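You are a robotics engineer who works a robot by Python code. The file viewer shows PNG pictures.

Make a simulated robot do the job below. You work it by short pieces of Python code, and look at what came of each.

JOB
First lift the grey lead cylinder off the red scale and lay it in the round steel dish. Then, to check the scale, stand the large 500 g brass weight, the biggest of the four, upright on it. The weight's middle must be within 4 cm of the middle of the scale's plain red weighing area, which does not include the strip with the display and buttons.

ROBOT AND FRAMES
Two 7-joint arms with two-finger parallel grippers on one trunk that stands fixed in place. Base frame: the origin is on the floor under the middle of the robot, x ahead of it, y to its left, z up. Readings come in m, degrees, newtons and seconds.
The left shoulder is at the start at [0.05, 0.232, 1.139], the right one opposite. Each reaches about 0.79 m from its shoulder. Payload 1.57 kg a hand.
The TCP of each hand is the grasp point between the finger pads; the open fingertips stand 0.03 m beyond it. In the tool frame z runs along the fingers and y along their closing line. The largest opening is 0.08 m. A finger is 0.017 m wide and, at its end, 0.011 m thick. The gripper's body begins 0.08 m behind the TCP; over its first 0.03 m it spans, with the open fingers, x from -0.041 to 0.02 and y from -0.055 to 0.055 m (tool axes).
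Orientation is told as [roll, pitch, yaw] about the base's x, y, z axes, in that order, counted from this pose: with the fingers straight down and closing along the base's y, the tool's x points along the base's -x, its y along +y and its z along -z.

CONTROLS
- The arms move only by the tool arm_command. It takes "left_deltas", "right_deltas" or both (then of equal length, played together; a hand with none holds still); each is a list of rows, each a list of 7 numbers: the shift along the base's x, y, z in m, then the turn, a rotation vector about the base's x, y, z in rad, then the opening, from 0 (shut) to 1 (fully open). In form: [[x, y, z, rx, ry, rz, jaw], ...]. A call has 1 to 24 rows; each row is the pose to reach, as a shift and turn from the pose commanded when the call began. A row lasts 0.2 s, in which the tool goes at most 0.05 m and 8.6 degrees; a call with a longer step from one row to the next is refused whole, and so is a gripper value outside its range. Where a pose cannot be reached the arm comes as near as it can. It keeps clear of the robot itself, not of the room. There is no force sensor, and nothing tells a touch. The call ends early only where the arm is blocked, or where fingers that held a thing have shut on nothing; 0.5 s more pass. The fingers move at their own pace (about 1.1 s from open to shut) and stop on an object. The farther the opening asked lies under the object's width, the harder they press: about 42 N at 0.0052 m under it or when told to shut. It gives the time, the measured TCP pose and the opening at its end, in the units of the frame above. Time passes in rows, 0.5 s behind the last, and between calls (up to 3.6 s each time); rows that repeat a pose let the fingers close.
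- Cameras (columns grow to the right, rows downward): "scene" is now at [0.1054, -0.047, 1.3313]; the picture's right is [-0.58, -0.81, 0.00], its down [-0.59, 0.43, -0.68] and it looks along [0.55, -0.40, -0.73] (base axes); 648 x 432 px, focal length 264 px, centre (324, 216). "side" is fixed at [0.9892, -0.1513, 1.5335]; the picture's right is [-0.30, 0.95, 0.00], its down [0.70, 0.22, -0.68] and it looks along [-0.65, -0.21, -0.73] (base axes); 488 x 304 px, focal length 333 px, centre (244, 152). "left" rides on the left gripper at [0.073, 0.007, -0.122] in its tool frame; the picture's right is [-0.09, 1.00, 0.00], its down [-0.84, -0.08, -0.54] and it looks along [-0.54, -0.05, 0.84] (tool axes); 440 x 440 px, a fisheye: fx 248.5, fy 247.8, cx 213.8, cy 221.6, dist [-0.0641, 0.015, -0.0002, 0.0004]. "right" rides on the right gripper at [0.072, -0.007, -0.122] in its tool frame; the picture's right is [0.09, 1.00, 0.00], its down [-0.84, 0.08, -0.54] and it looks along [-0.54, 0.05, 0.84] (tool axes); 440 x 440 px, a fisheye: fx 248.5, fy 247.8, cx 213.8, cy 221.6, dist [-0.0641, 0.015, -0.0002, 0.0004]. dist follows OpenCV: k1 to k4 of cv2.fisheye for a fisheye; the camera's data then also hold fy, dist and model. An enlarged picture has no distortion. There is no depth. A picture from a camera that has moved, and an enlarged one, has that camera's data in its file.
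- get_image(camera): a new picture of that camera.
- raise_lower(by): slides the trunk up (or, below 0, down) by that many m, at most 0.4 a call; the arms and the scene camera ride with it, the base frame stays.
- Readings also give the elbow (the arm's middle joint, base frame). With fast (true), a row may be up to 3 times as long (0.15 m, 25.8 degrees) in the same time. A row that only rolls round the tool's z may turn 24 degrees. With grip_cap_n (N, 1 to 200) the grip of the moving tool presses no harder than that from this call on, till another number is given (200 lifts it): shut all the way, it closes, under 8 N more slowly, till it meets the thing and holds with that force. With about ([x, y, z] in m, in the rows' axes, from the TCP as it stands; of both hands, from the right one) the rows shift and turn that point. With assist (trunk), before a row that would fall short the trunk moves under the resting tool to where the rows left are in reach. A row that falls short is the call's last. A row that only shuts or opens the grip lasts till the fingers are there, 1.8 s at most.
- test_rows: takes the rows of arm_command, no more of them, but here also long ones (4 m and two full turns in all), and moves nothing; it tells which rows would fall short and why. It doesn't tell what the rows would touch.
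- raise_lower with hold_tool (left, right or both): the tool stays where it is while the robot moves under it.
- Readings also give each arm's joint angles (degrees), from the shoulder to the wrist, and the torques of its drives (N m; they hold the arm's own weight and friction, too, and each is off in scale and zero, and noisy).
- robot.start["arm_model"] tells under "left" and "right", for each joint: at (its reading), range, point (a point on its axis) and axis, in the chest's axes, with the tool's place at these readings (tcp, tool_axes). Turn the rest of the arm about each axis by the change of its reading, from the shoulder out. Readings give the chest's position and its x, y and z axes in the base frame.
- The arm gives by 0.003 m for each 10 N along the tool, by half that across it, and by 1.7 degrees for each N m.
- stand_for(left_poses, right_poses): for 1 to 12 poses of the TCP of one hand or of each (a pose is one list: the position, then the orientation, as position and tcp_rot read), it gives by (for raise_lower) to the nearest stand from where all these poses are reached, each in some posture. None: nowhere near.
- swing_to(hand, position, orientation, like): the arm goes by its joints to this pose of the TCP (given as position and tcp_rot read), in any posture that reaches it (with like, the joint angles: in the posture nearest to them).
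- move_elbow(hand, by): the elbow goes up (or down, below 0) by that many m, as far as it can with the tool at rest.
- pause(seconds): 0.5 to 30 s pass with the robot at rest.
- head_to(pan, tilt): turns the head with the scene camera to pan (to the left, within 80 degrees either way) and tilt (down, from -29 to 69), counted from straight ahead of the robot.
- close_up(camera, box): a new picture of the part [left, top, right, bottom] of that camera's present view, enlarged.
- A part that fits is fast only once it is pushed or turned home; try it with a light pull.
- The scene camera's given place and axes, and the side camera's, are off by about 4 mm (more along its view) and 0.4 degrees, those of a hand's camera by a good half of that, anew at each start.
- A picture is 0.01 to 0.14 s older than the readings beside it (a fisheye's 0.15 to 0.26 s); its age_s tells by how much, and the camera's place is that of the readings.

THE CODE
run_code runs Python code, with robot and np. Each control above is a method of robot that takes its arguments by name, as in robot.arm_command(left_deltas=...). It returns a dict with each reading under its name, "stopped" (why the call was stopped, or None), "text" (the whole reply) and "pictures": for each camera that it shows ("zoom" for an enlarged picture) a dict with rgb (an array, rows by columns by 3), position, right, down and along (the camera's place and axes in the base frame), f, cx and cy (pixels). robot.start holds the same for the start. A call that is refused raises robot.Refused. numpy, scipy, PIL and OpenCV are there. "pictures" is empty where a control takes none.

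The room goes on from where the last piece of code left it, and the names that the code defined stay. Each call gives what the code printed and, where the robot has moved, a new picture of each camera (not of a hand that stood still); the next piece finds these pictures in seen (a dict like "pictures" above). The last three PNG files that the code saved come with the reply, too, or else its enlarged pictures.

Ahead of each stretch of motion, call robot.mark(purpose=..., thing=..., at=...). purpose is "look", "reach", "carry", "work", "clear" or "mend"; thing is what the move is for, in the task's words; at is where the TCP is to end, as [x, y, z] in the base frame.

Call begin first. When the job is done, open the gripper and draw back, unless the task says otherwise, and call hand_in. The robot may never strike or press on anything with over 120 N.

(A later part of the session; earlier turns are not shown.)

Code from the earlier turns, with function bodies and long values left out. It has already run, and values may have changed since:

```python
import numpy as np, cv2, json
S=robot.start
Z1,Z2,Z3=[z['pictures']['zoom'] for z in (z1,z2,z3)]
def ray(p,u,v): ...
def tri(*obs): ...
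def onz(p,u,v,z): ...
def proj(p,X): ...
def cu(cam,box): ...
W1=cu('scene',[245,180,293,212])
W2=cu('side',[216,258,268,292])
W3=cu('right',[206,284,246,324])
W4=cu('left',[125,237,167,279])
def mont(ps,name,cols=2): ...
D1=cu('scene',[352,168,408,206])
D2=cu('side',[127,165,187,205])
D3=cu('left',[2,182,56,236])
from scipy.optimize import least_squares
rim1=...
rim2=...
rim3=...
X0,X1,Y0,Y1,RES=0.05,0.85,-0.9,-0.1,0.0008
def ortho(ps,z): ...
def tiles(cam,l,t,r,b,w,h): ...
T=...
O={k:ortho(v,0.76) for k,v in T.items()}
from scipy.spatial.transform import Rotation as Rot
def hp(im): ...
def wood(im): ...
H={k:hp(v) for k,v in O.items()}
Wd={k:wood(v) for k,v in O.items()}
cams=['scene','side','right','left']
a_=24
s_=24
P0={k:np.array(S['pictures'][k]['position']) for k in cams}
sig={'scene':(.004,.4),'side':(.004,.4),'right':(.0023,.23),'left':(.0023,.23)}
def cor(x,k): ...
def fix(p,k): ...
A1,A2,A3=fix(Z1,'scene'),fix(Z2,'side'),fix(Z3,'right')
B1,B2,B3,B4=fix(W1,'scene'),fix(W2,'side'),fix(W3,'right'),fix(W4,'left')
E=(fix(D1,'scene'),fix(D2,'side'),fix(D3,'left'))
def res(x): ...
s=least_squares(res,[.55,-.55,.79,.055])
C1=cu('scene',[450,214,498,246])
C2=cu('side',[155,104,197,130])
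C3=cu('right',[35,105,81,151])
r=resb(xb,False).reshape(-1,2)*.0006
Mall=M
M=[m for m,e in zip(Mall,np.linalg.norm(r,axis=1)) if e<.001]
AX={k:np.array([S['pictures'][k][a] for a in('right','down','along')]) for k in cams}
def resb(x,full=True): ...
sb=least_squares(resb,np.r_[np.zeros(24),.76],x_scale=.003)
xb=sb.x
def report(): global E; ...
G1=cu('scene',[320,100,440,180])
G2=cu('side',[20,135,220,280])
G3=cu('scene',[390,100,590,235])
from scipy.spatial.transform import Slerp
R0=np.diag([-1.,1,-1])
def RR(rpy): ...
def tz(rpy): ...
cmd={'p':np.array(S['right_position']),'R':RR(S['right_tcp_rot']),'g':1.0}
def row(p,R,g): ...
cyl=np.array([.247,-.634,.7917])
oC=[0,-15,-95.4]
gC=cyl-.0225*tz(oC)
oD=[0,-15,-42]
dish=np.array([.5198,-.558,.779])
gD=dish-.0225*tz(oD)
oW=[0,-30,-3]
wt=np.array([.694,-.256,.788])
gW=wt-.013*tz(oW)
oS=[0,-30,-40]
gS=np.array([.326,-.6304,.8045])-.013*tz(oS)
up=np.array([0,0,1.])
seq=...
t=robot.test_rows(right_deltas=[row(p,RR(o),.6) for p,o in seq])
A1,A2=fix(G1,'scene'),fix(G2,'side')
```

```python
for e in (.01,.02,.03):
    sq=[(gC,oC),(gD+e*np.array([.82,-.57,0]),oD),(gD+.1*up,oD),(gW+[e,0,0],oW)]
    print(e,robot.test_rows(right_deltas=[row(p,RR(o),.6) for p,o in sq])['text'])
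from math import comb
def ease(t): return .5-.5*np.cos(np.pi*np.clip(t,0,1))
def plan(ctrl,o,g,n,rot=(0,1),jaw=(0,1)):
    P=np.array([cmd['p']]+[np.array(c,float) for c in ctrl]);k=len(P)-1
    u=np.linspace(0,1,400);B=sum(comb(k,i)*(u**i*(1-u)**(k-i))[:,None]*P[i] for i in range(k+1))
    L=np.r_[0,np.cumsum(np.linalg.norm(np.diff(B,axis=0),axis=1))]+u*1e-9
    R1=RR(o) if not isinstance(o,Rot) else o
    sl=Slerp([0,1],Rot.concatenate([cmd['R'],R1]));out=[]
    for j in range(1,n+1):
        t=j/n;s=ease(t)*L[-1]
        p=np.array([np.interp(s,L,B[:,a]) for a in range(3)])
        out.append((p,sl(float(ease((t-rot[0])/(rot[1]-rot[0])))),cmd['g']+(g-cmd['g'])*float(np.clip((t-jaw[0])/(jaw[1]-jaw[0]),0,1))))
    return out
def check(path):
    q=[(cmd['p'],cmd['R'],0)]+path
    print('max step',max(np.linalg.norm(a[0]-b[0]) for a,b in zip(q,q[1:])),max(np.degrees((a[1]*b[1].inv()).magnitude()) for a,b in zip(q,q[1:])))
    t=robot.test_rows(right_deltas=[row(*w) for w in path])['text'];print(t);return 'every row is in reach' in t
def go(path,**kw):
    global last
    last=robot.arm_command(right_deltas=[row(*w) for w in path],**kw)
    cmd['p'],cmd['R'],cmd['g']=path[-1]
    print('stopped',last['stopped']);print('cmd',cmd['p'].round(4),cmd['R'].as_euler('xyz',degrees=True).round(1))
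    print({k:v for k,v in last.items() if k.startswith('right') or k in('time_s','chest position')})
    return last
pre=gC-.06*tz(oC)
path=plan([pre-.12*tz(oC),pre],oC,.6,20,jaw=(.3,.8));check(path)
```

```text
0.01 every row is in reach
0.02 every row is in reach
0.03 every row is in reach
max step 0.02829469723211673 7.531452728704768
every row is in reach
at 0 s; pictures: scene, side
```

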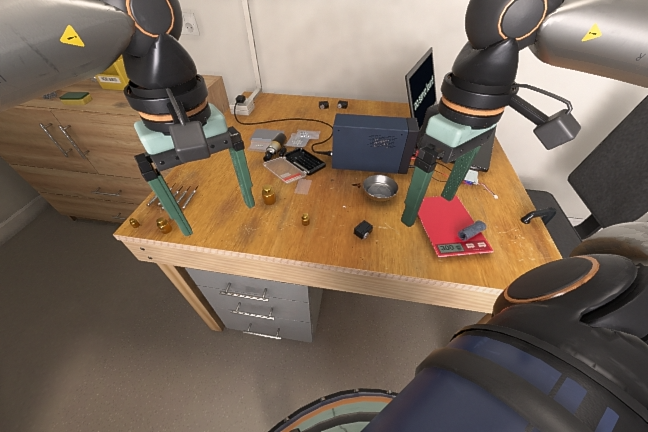

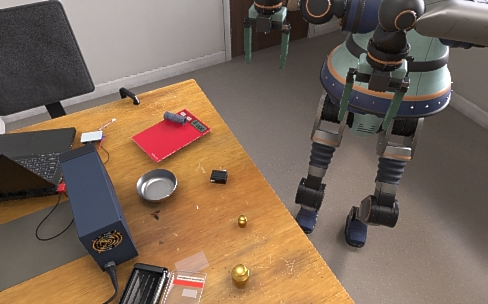

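```python
robot.mark(purpose='reach',thing='grey lead cylinder',at=[float(v) for v in gC])
go(path);
```

```text
stopped None
cmd [ 0.249  -0.6127  0.8714] [  0.  -15.  -95.4]
{'time_s': 4.4, 'right_position': [0.2487, -0.6126, 0.8713], 'right_tcp_rot': [0.0, -15.1, -95.3], 'right_finger_gap': 0.0484, 'right_joint angles': [33.3, 110.6, -63.4, 103.5, -95.3, 60.5, -81.7], 'right_joint torques': [2.68, 9.04, 4.6, -0.98, -0.17, 0.08, 0.06], 'right_elbow': [0.0096, -0.5126, 1.2172], "right joints allow a turn about the tool's z of": [250.0, -90.0], 'chest position': [0.0001, -0.0001, 1.139]}
at 4 s; pictures: scene, right, side
```

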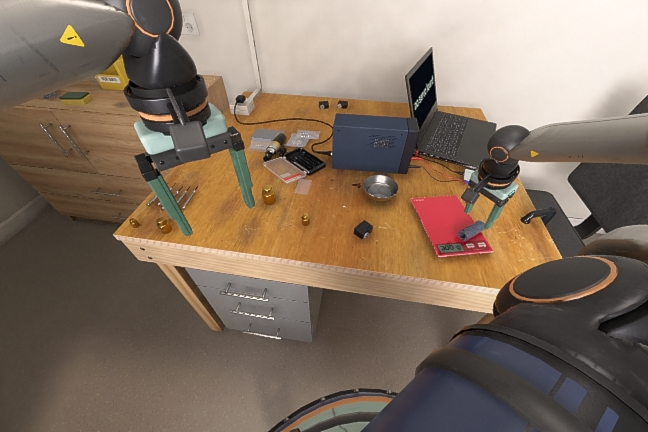

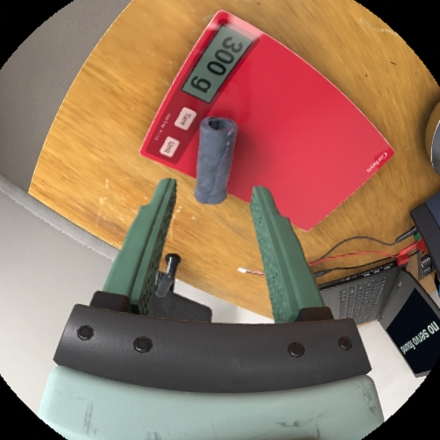

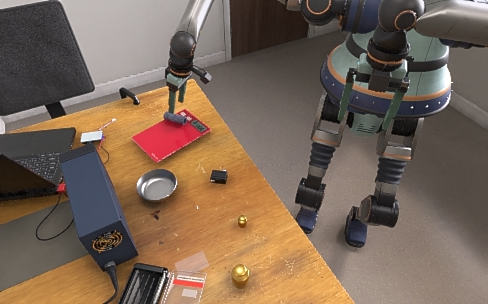

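```python
F1=cu('scene',[445,195,517,243]);F2=cu('side',[148,90,206,126]);F3=cu('right',[140,90,290,240])
def draw(p,pts,col=(0,255,255)):
    im=p['rgb'].copy()
    for u,v in proj(p,pts):cv2.circle(im,(int(round(u)),int(round(v))),2,col,-1)
    return im
def tips(r=None):
    r=r or last
    R=RR(r['right_tcp_rot']).as_matrix()@R0;g=r['right_finger_gap']/2
    return [np.array(r['right_position'])+R@np.array([x,y,.03]) for x in(-.0085,0,.0085) for y in(-g,g)]
pts=tips()+[[.2505,-.5961,.7916],[.2434,-.6719,.7918],[.2227,-.5961,.7795],[.2071,-.6242,.7798]]
mont([draw(fix(F1,'scene'),pts),draw(fix(F2,'side'),pts),draw(F3,pts)],'a.png')
```

```text
a.png cell 648 440
at 4 s; pictures: a.png
```

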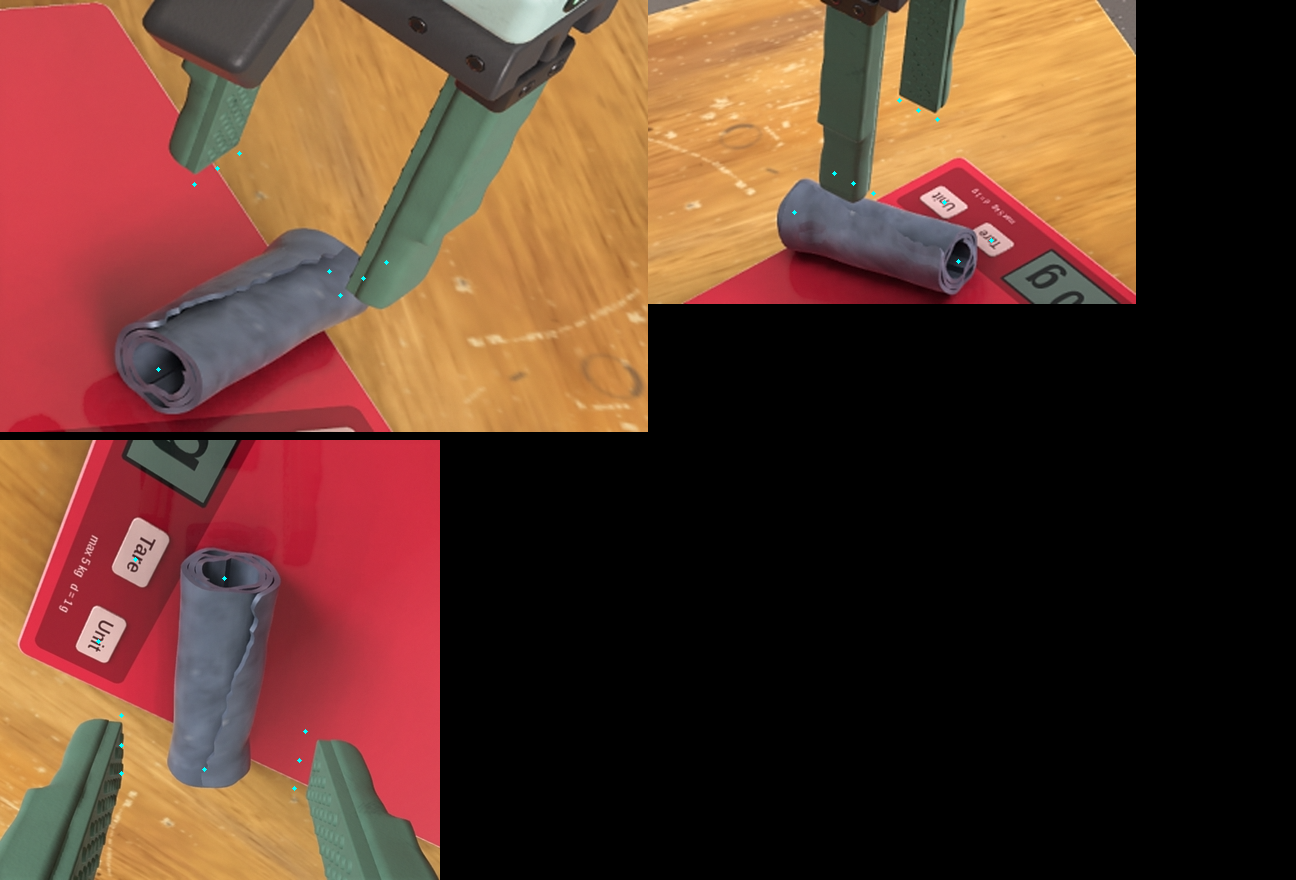

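```python
gC2=gC+[0,0,-.001]
robot.mark(purpose='reach',thing='grey lead cylinder',at=[float(v) for v in gC2])
path=plan([gC2],oC,.6,7)
path+=[(gC2,RR(oC),0.)]
go(path,grip_cap_n=30);
F1=cu('scene',[445,205,517,253]);F2=cu('side',[148,97,206,133]);F3=cu('right',[140,110,290,260])
mont([F1,F2,F3],'a.png')
```

```text
stopped None
cmd [ 0.2475 -0.6282  0.8124] [  0.  -15.  -95.4]
{'time_s': 7.1, 'right_position': [0.2473, -0.6299, 0.8128], 'right_tcp_rot': [-0.1, -15.1, -95.3], 'right_finger_gap': 0.0283, 'right_joint angles': [30.0, 103.7, -68.1, 96.2, -98.6, 53.1, -81.5], 'right_joint torques': [2.85, 9.06, 4.31, -1.28, -0.2, 0.12, 0.02], 'right_elbow': [0.0303, -0.5205, 1.1896], "right joints allow a turn about the tool's z of": [250.0, -90.0], 'chest position': [0.0001, -0.0001, 1.139]}
a.png cell 648 440
at 7 s; pictures: scene, right, side, a.png
```

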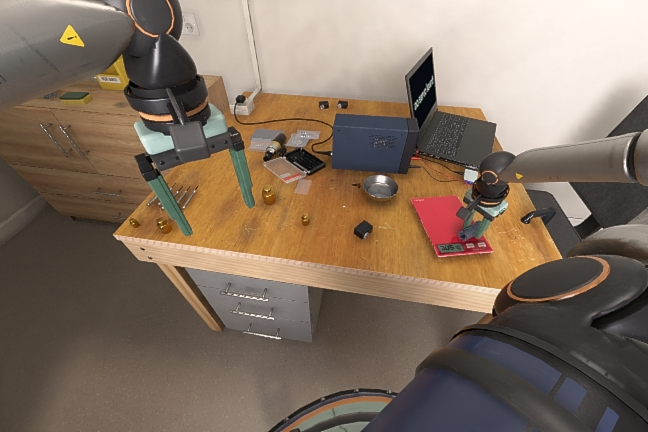

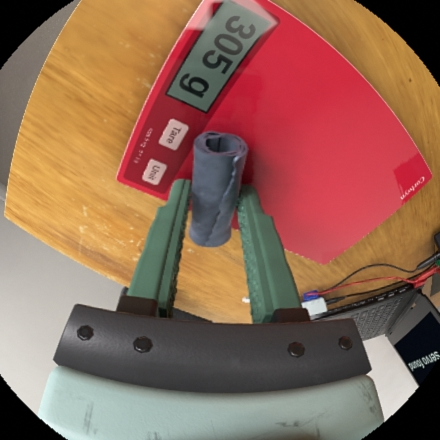

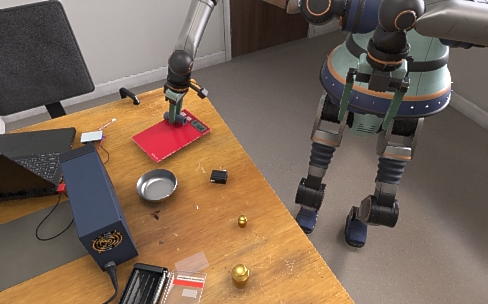

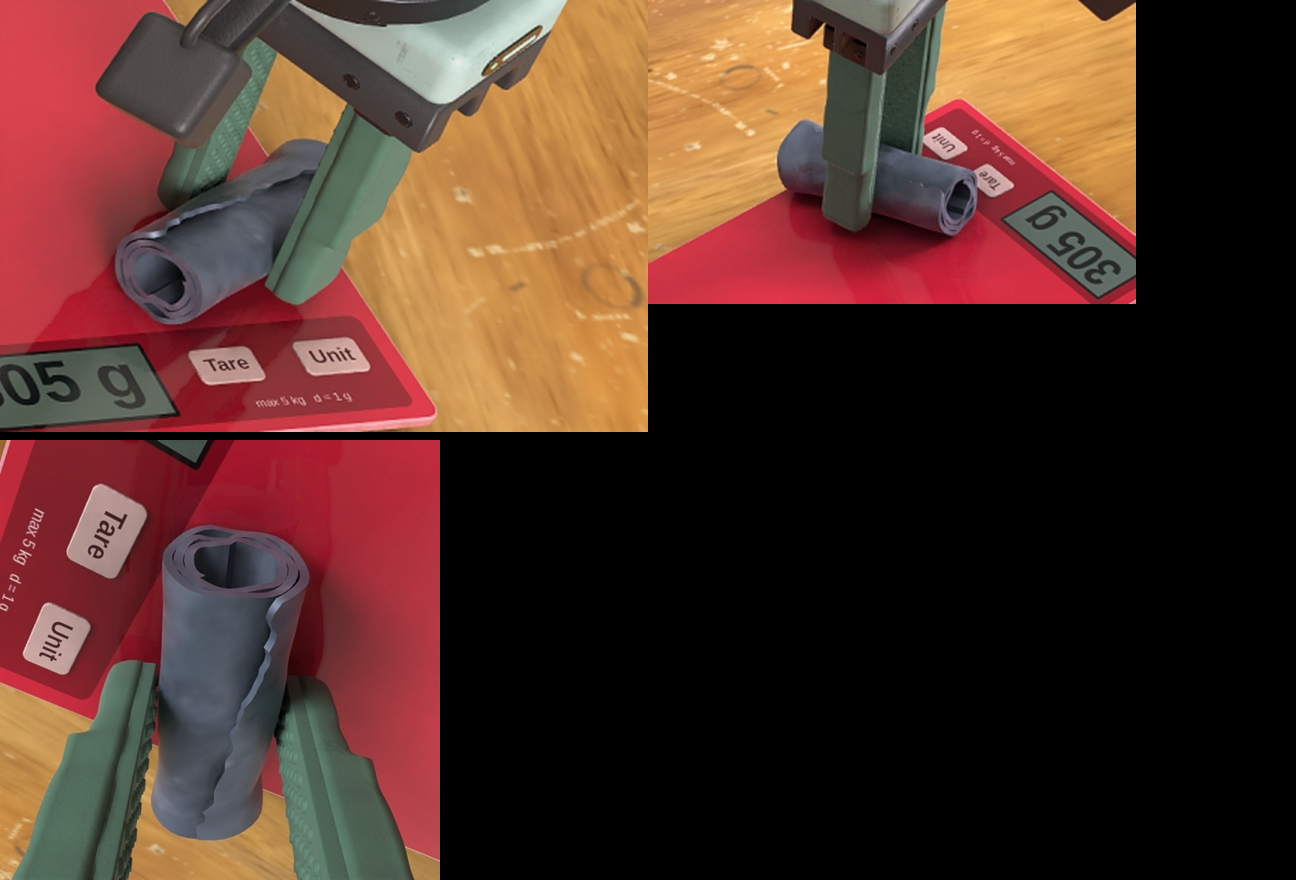

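```python
off=RR(last['right_tcp_rot']).inv().apply(cyl-np.array(last['right_position']));print(off)
for z in(.762,.764,.766):print(onz(E[1],903-648,187,z),onz(E[1],812-648,195,z),onz(E[1],996-648,175,z))
dish=np.array([.5198,-.558,.7795]);gD=dish-RR(oD).apply(off);print(gD)
preD=gD+.05*up
path=plan([cmd['p']+.11*up,preD+.06*up,preD],oD,0.,18,rot=(.15,.9))
if check(path):
    robot.mark(purpose='carry',thing='grey lead cylinder',at=[float(v) for v in gD])
    go(path)
    F1=cu('scene',[345,155,417,203]);F2=cu('side',[122,160,192,204]);F3=cu('right',[130,80,300,250])
    cp=np.array(last['right_position'])+RR(last['right_tcp_rot']).apply(off)
    ax=np.array([np.cos(np.radians(-42)),np.sin(np.radians(-42)),0])
    pts=[cp+.038*ax,cp-.038*ax]+[[.5198+.0547*np.cos(a),-.558+.0547*np.sin(a),.796] for a in np.linspace(0,6.28,24)]
    mont([draw(fix(F1,'scene'),pts),draw(fix(F2,'side'),pts),draw(F3,pts)],'a.png')
```

```text
[-0.00152838  0.00011743 -0.02144202]
[ 0.5153 -0.5623  0.762 ] [ 0.5289 -0.5934  0.762 ] [ 0.4996 -0.5313  0.762 ]
[ 0.5165 -0.5613  0.764 ] [ 0.5301 -0.5922  0.764 ] [ 0.5009 -0.5303  0.764 ]
[ 0.5177 -0.5602  0.766 ] [ 0.5313 -0.5911  0.766 ] [ 0.5021 -0.5293  0.766 ]
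[ 0.51669437 -0.55536169  0.80060698]
max step 0.02900397420837516 6.198941967124224
every row is in reach
stopped None
cmd [ 0.5167 -0.5554  0.8506] [ -0. -15. -42.]
{'time_s': 11.1, 'right_position': [0.5167, -0.5543, 0.8511], 'right_tcp_rot': [0.0, -15.1, -42.2], 'right_finger_gap': 0.0283, 'right_joint angles': [55.0, 58.7, -47.5, 61.0, -120.1, 79.3, -141.6], 'right_joint torques': [12.13, 5.1, 5.28, 1.74, -0.28, -0.4, -0.03], 'right_elbow': [0.192, -0.4779, 1.0545], "right joints allow a turn about the tool's z of": [330.0, -30.0], 'chest position': [0.0012, 0.0003, 1.1393]}
a.png cell 648 440
at 11 s; pictures: scene, right, side, a.png
```

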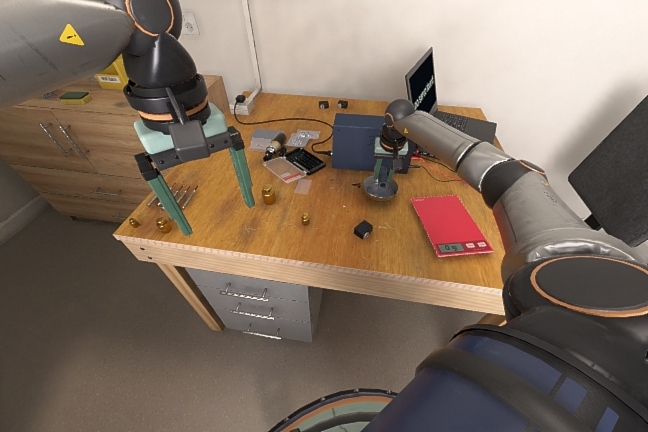

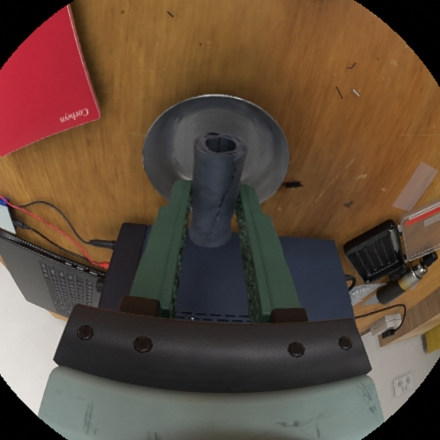

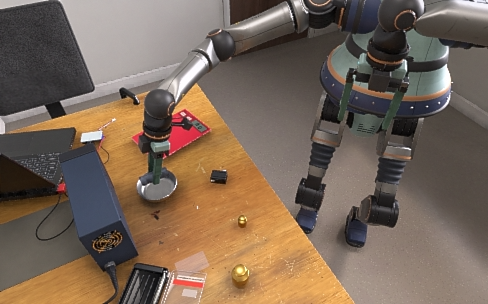

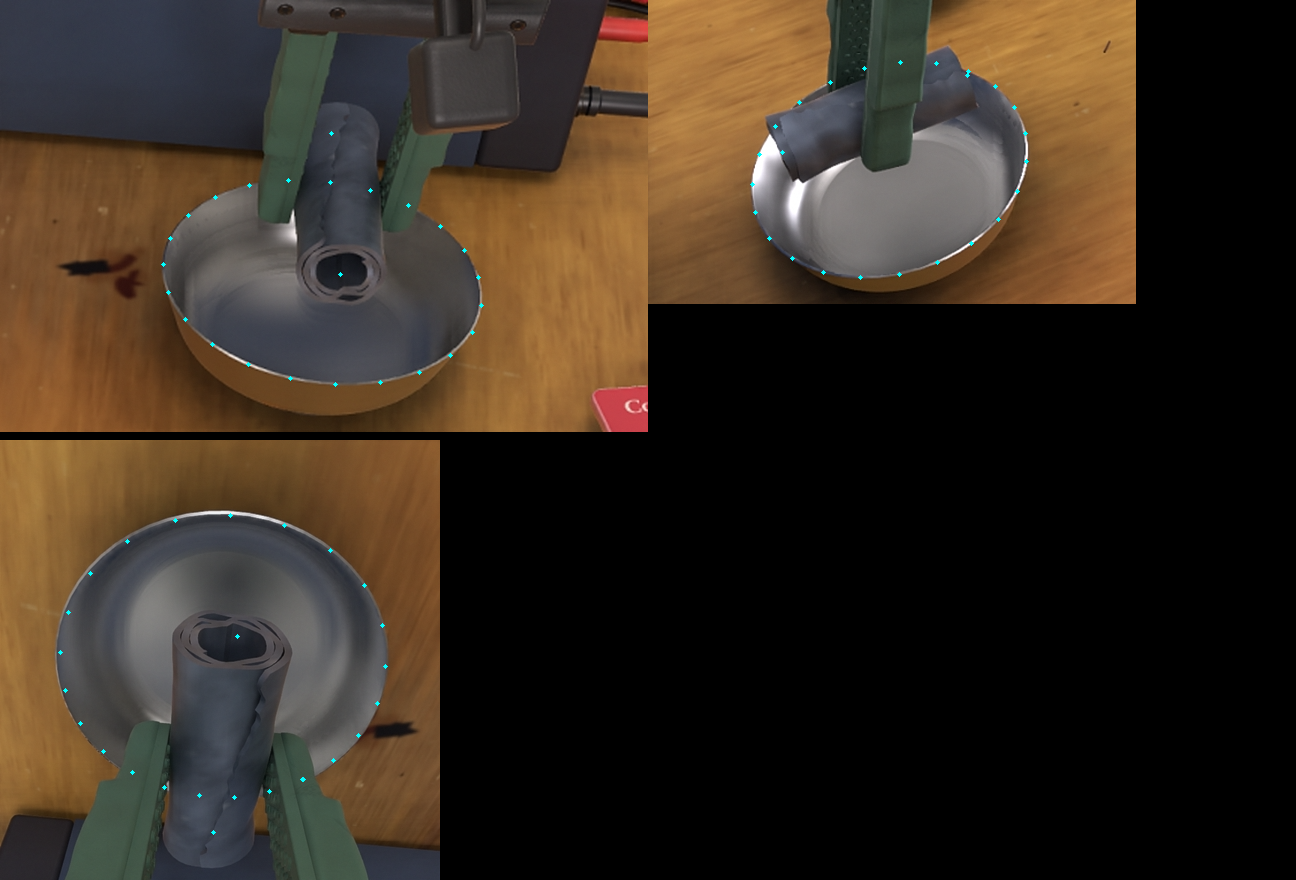

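```python
def ring(r,z,n=28):return [[.5198+r*np.cos(a),-.558+r*np.sin(a),z] for a in np.linspace(0,6.28,n)]
def enh(p,s=2):
    q=dict(p);g=cv2.createCLAHE(4,(4,4)).apply(cv2.cvtColor(p['rgb'],cv2.COLOR_RGB2GRAY))
    q['rgb']=cv2.resize(np.dstack([g]*3),None,fx=s,fy=s,interpolation=cv2.INTER_CUBIC)
    for k in('f','cx','cy'):q[k]=p[k]*s
    return q
mont([draw(enh(E[1]),ring(.0335,.769))],'a.png',1)
mont([draw(enh(F3),ring(.0335,.769))],'b.png',1)
mont([draw(enh(E[0]),ring(.0335,.769)+ring(.04,.762))],'c.png',1)
```

```text
a.png cell 976 608
b.png cell 880 880
c.png cell 1296 864
at 11 s; pictures: a.png, b.png, c.png
```

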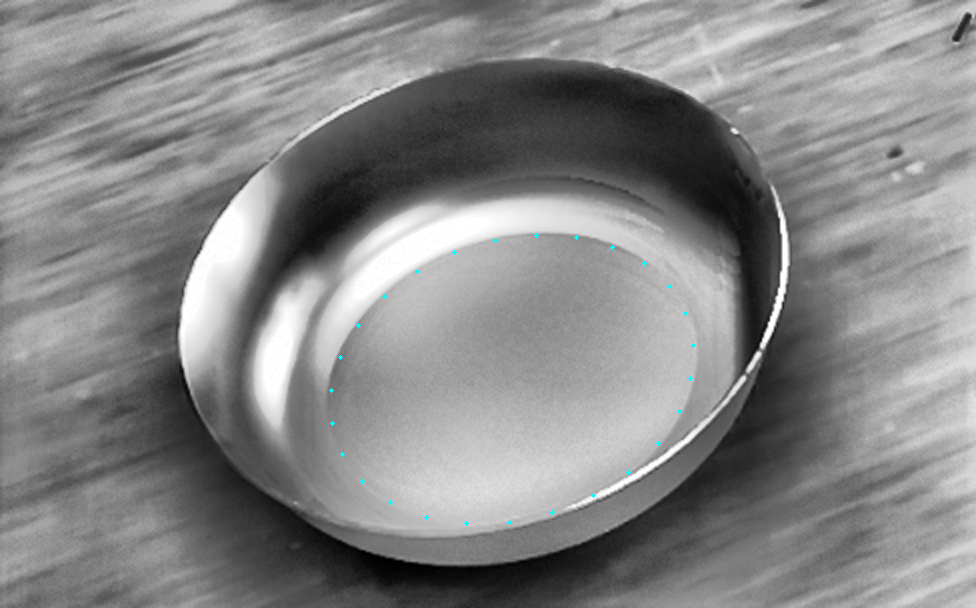

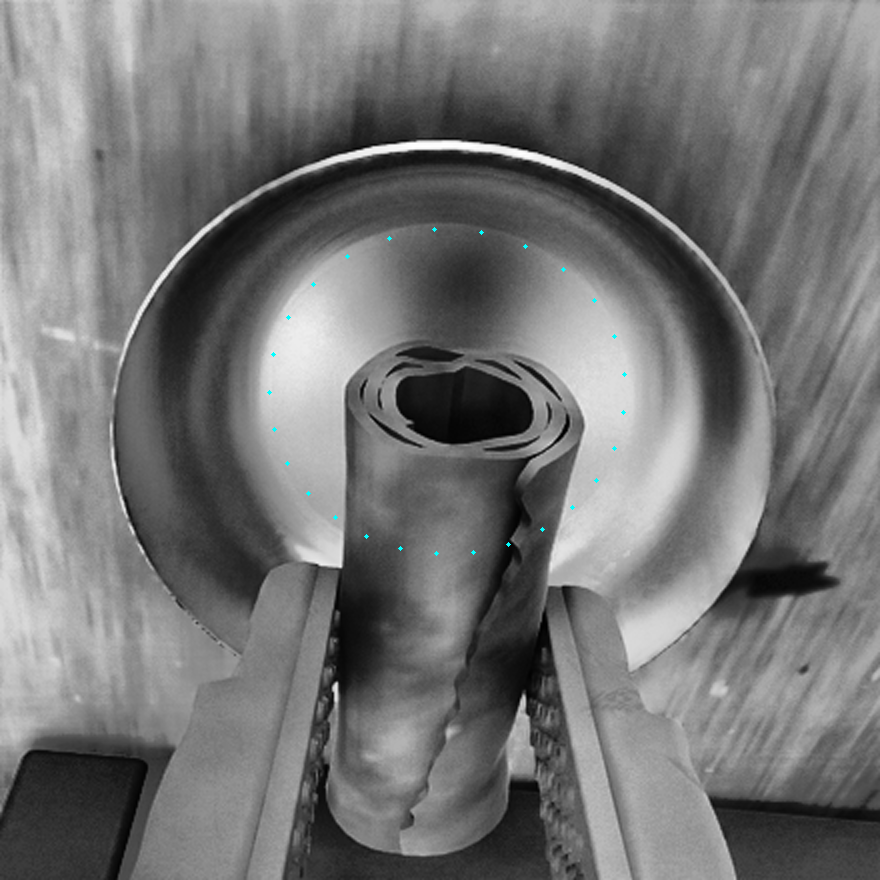

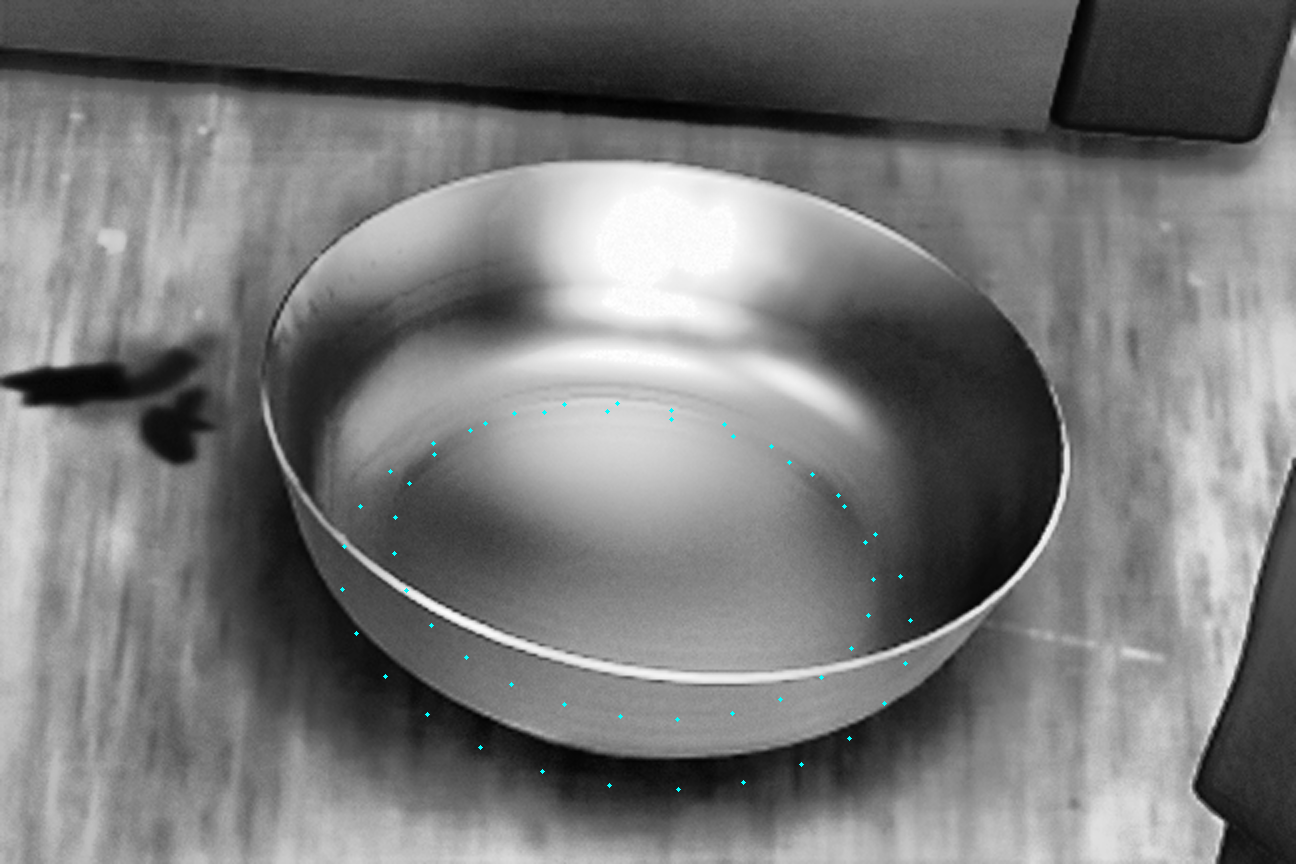

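```python
gD=np.array([.5167,-.5558,.8040])
robot.mark(purpose='carry',thing='grey lead cylinder',at=[float(v) for v in gD])
go(plan([gD],oD,0.,7))
F1=cu('scene',[345,160,417,208]);F2=cu('side',[122,160,192,204]);F3=cu('right',[110,90,320,300])
cp=np.array(last['right_position'])+RR(last['right_tcp_rot']).apply(off)
pts=[cp+.038*ax,cp-.038*ax]+ring(.0547,.796)
mont([draw(fix(F1,'scene'),pts),draw(fix(F2,'side'),pts),draw(F3,pts)],'a.png')
```

```text
stopped None
cmd [ 0.5167 -0.5558  0.804 ] [  0. -15. -42.]
{'time_s': 12.7, 'right_position': [0.5161, -0.5546, 0.8069], 'right_tcp_rot': [0.0, -15.3, -42.2], 'right_finger_gap': 0.0283, 'right_joint angles': [51.6, 56.2, -48.7, 56.6, -120.4, 73.0, -142.4], 'right_joint torques': [10.85, 5.06, 3.73, 1.28, -0.29, -0.22, -0.06], 'right_elbow': [0.1961, -0.4707, 1.0399], "right joints allow a turn about the tool's z of": [330.0, -30.0], 'chest position': [0.0008, 0.0008, 1.1394]}
a.png cell 648 440
at 13 s; pictures: scene, right, side, a.png
```

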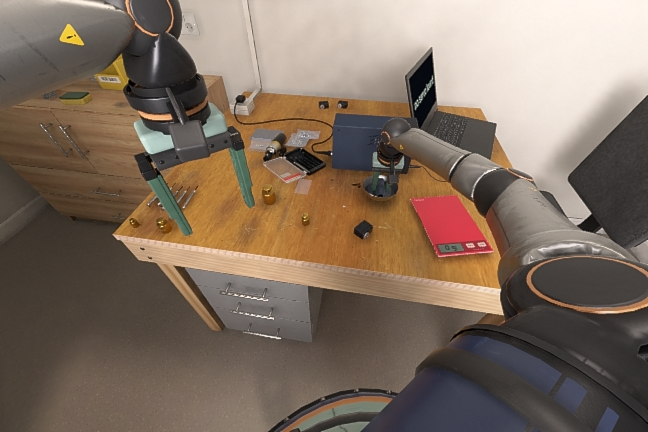

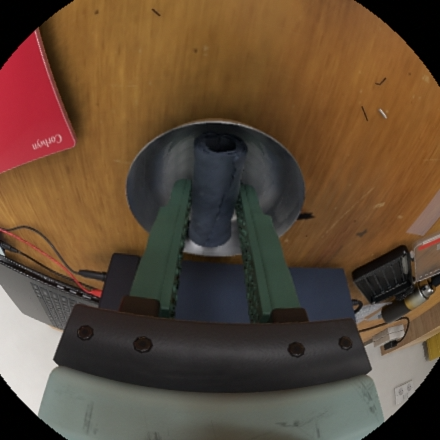

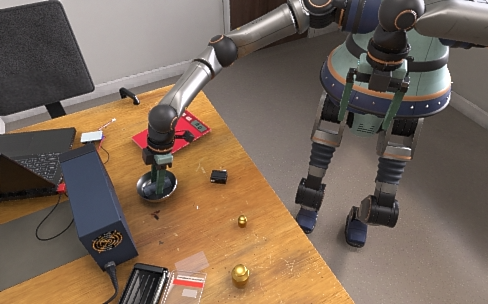

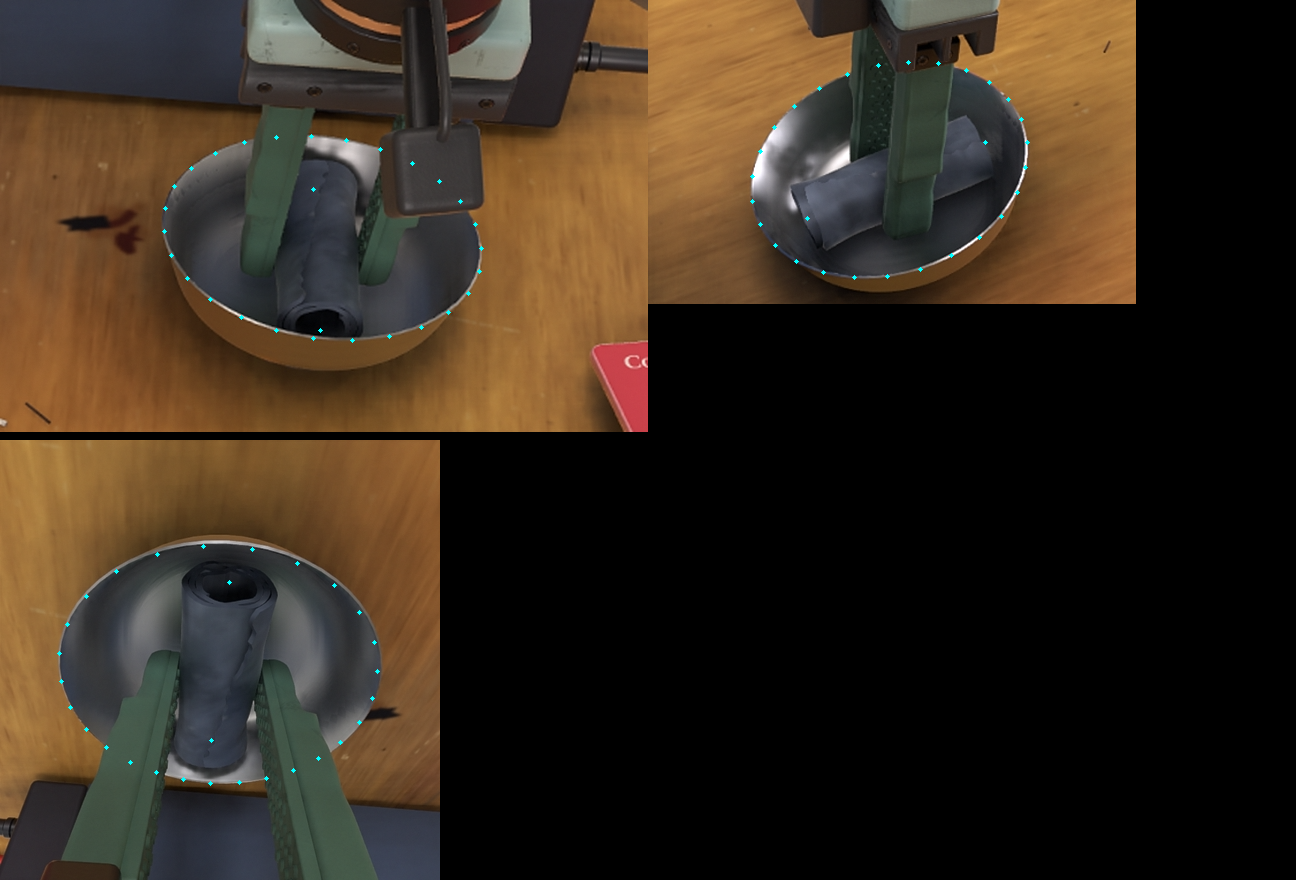

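```python
out=gD-.06*tz(oD)
robot.mark(purpose='clear',thing='grey lead cylinder',at=[float(v) for v in out])
path=[(gD,RR(oD),.56)];cmd['g']=.56
path+=plan([out],oD,.56,5)
go(path)
oW=[0,-30,-10];gW=wt-.013*tz(oW);preW=gW-.075*tz(oW)
path=plan([out-.05*tz(oD),preW-.07*tz(oW),preW],oW,.85,15,jaw=(.3,.7))
if last['stopped'] is None and last['right_finger_gap']>.04 and check(path):
    robot.mark(purpose='reach',thing='large 500 g brass weight',at=[float(v) for v in gW])
    go(path)
    F1=cu('scene',[230,165,302,213]);F2=cu('side',[200,245,290,303]);F3=cu('right',[130,100,300,270]);F4=cu('side',[122,160,192,204])
    def wr(r,z):return [[.694+r*np.cos(a),-.256+r*np.sin(a),z] for a in np.linspace(0,6.28,17)]
    pts=tips()+wr(.02,.762)+wr(.02,.8008)+[[.694,-.256,.819]]
    mont([draw(fix(F1,'scene'),pts),draw(fix(F2,'side'),pts),draw(F3,pts),F4],'a.png')
```

```text
stopped None
cmd [ 0.5052 -0.5454  0.862 ] [  0. -15. -42.]
{'time_s': 14.5, 'right_position': [0.5053, -0.5443, 0.8627], 'right_tcp_rot': [0.0, -15.3, -42.2], 'right_finger_gap': 0.045, 'right_joint angles': [53.5, 62.4, -47.6, 68.3, -118.5, 80.9, -137.7], 'right_joint torques': [10.67, 5.3, 5.07, 1.44, -0.19, -0.06, 0.0], 'right_elbow': [0.1781, -0.4863, 1.0591], "right joints allow a turn about the tool's z of": [330.0, -30.0], 'chest position': [0.0009, 0.0005, 1.1393]}
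max step 0.03742789773084627 3.6854461143069974
every row is in reach
stopped None
cmd [ 0.6507 -0.2484  0.8642] [ -0. -30. -10.]
{'time_s': 17.9, 'right_position': [0.6503, -0.2468, 0.8647], 'right_tcp_rot': [0.0, -29.8, -10.1], 'right_finger_gap': 0.0688, 'right_joint angles': [63.6, 28.7, -59.5, 66.6, -137.7, 72.9, -137.5], 'right_joint torques': [14.19, 1.15, 4.44, 2.64, -0.3, -0.32, 0.02], 'right_elbow': [0.2937, -0.3578, 1.0294], "right joints allow a turn about the tool's z of": [320.0, -40.0], 'chest position': [0.0006, -0.0006, 1.1395]}
a.png cell 648 440
at 18 s; pictures: scene, right, side, a.png
```

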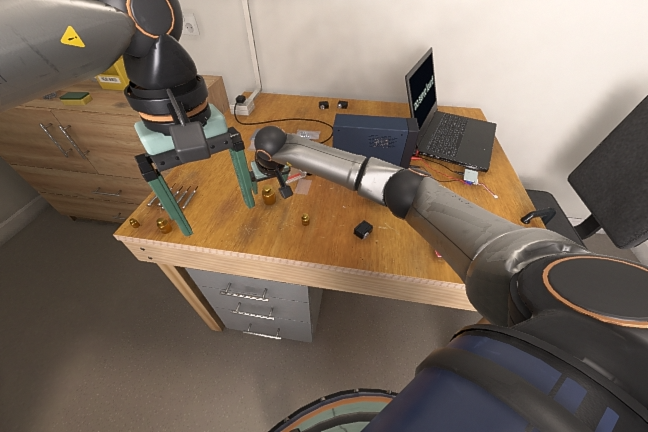

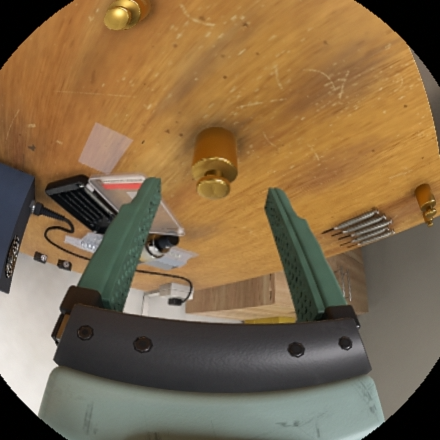

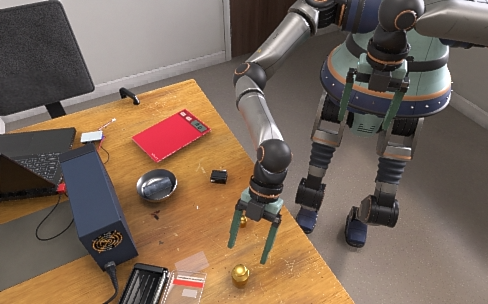

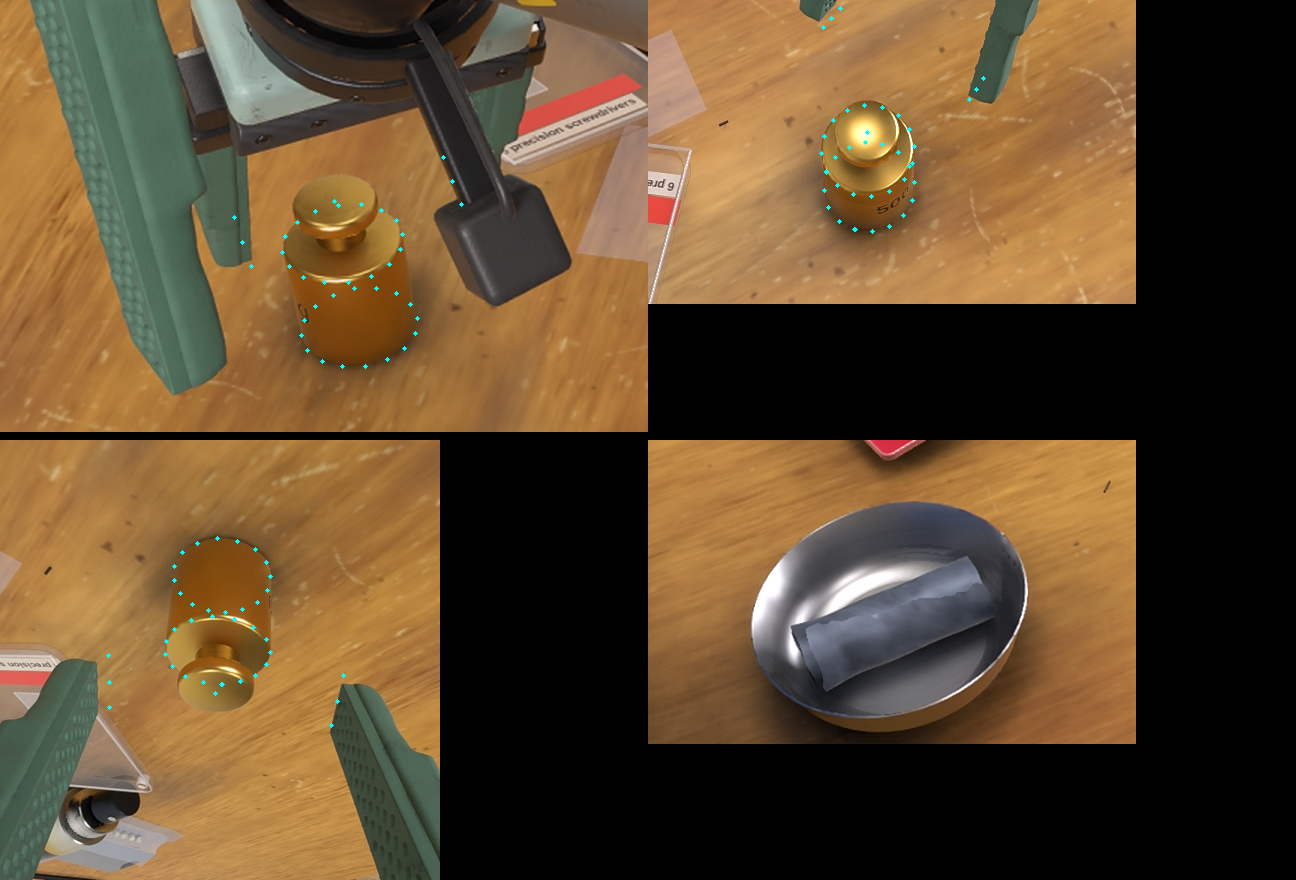

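```python
robot.mark(purpose='reach',thing='large 500 g brass weight',at=[float(v) for v in gW])
path=plan([gW],oW,.85,7)+[(gW,RR(oW),0.)]
go(path,grip_cap_n=38)
F1=cu('scene',[230,170,320,230]);F2=cu('side',[200,245,290,303]);F3=cu('right',[130,100,300,270])
pts=wr(.02,.762)+wr(.02,.8008)+[[.694,-.256,.819]]
mont([draw(fix(F1,'scene'),pts),draw(fix(F2,'side'),pts),draw(F3,pts)],'a.png')
# plain area of the scale
A3=fix(Z3,'right');FL,FR,BR,BL=[np.array(v) for v in([.2497,-.5018],[.1779,-.6315],[.3627,-.7357],[.4353,-.6083])]
d=(BR+BL-FL-FR)/2;Ls=np.linalg.norm(d);d/=Ls
e=onz(fix(Z1,'scene'),330,297,.779)[:2];st=(e-(FL+FR)/2)@d
mid=(FL+FR)/2+d*(st+Ls)/2;print(Ls,st,mid)
```

```text
stopped None
cmd [ 0.6876 -0.2549  0.7993] [ -0. -30. -10.]
{'time_s': 20.3, 'right_position': [0.6873, -0.2549, 0.8], 'right_tcp_rot': [0.0, -29.8, -10.0], 'right_finger_gap': 0.0389, 'right_joint angles': [64.1, 18.3, -61.3, 41.1, -136.8, 58.1, -146.4], 'right_joint torques': [15.76, 0.21, 2.56, 2.32, -0.32, -0.25, 0.07], 'right_elbow': [0.3101, -0.3052, 1.0241], "right joints allow a turn about the tool's z of": [330.0, -30.0], 'chest position': [0.0006, -0.0005, 1.1395]}
a.png cell 648 440
0.21306727224048275 0.03706569956500096 [ 0.32250892 -0.62848847]
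at 20 s; pictures: scene, right, side, a.png
```

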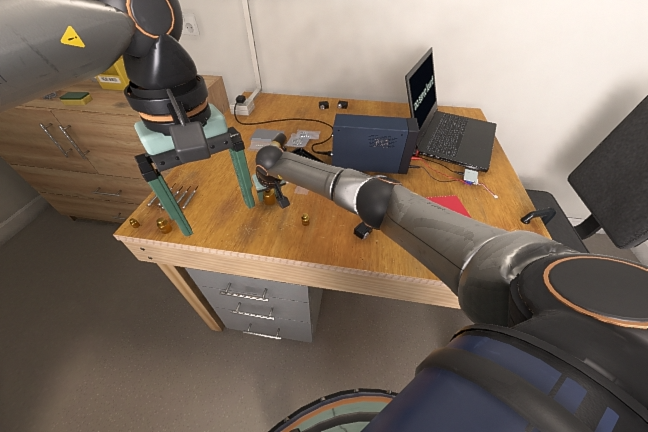

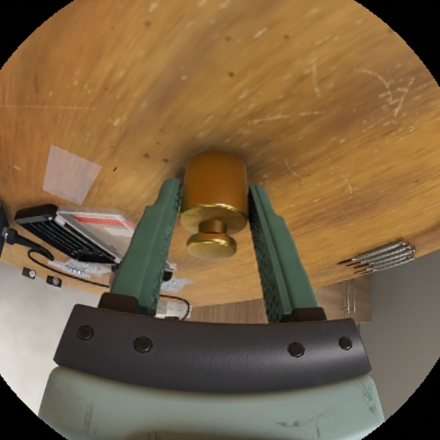

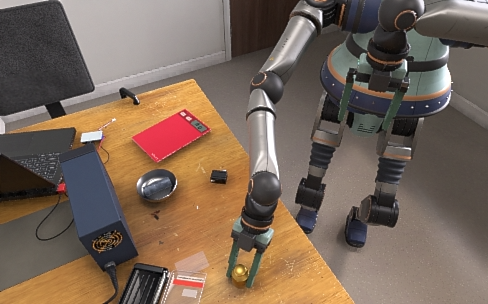

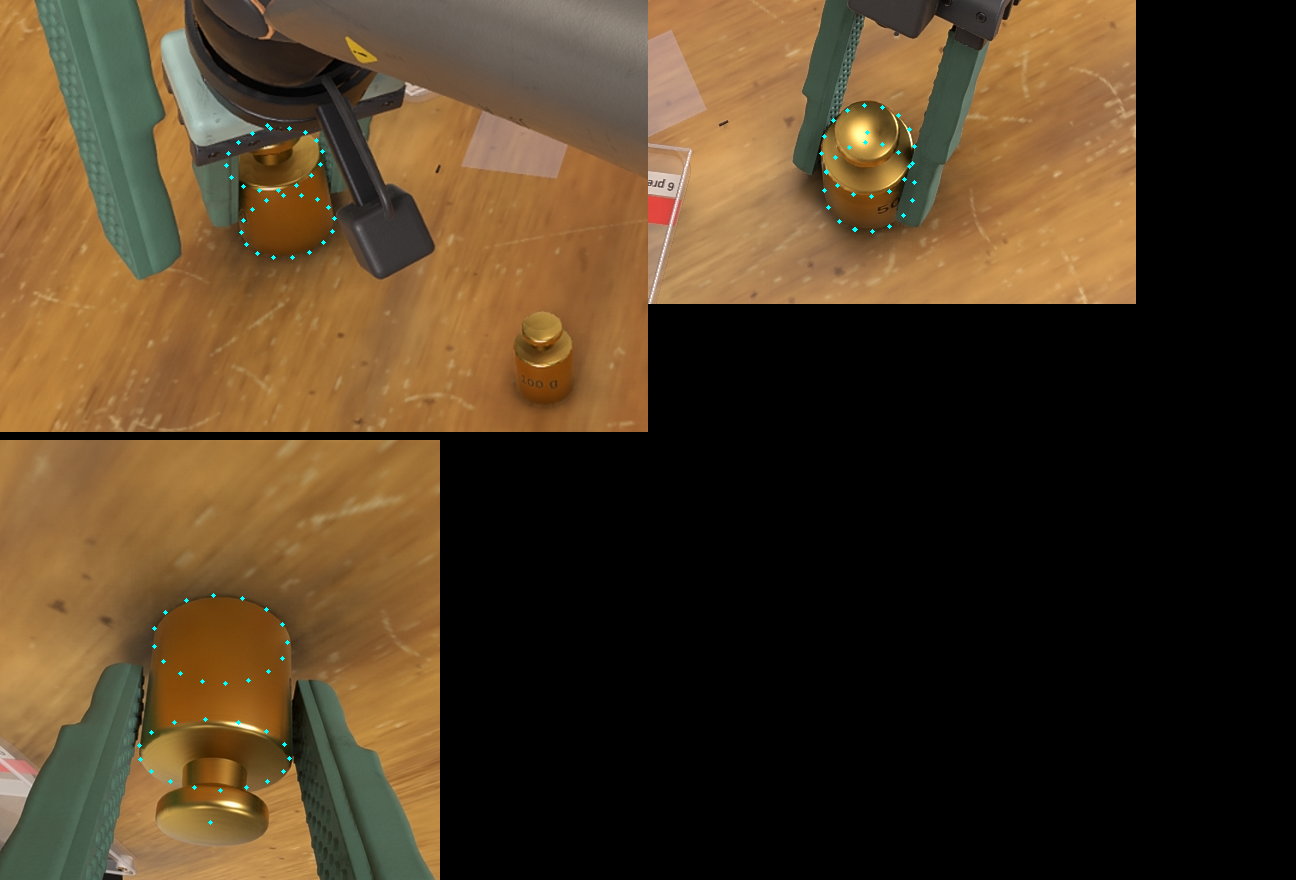

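```python
offW=RR(last['right_tcp_rot']).inv().apply(np.array([.694,-.256,.762])-np.array(last['right_position']))
oS=[0,-29.8,-58];tgt=np.array([.3235,-.629,.779]);gS=tgt-RR(oS).apply(offW);print(gS)
preS=gS+.022*up
path=plan([gW+[-.02,0,.14],preS+.13*up,preS],oS,0.,23,rot=(.1,.9))
print(np.array([w[0] for w in path]).round(3))
if check(path):
    robot.mark(purpose='carry',thing='large 500 g brass weight',at=[float(v) for v in gS])
    go(path)
    F1=cu('scene',[395,180,515,260]);F2=cu('side',[120,95,230,170]);F3=cu('right',[130,100,300,270])
    b=np.array(last['right_position'])+RR(last['right_tcp_rot']).apply(offW);print(b)
    pts=[np.array(p)-[.694,-.256,.762]+b for p in wr(.02,.762)+wr(.02,.8008)+[[.694,-.256,.819]]]
    mont([draw(fix(F1,'scene'),pts),draw(fix(F2,'side'),pts),draw(F3,pts)],'a.png')
```

```text
[ 0.31983428 -0.62328489  0.817     ]
[[ 0.687 -0.255  0.802]
 [ 0.685 -0.256  0.81 ]
 [ 0.681 -0.259  0.823]
 [ 0.672 -0.265  0.838]
 [ 0.659 -0.277  0.854]
 [ 0.642 -0.293  0.869]
 [ 0.622 -0.312  0.883]
 [ 0.598 -0.336  0.895]
 [ 0.573 -0.361  0.904]
 [ 0.546 -0.389  0.912]
 [ 0.517 -0.417  0.918]
 [ 0.489 -0.446  0.921]
 [ 0.461 -0.476  0.922]
 [ 0.434 -0.504  0.921]
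 [ 0.408 -0.531  0.917]
 [ 0.384 -0.556  0.911]
 [ 0.363 -0.578  0.902]
 [ 0.346 -0.596  0.891]
 [ 0.332 -0.61   0.877]
 [ 0.324 -0.619  0.863]
 [ 0.321 -0.622  0.85 ]
 [ 0.32  -0.623  0.842]
 [ 0.32  -0.623  0.839]]
max step 0.04087750931273442 4.0927874595003155
every row is in reach
stopped stopped in row 8 (right hand): the held thing left the tool; the commanded pose is now the measured one
cmd [ 0.3198 -0.6233  0.839 ] [  0.  -29.8 -58. ]
{'time_s': 22.2, 'right_position': [0.6153, -0.3179, 0.8858], 'right_tcp_rot': [0.3, -29.8, -18.1], 'right_finger_gap': 0.0004, 'right_joint angles': [60.8, 40.3, -56.1, 78.3, -136.4, 78.0, -131.7], 'right_joint torques': [13.58, 1.61, 4.91, 1.91, -0.35, -0.2, -0.03], 'right_elbow': [0.2606, -0.408, 1.0337], "right joints allow a turn about the tool's z of": [320.0, -50.0], 'chest position': [0.0008, -0.0005, 1.1396]}
[ 0.62183686 -0.31975202  0.8478008 ]
a.png cell 648 440
at 22 s; pictures: scene, right, side, a.png
```

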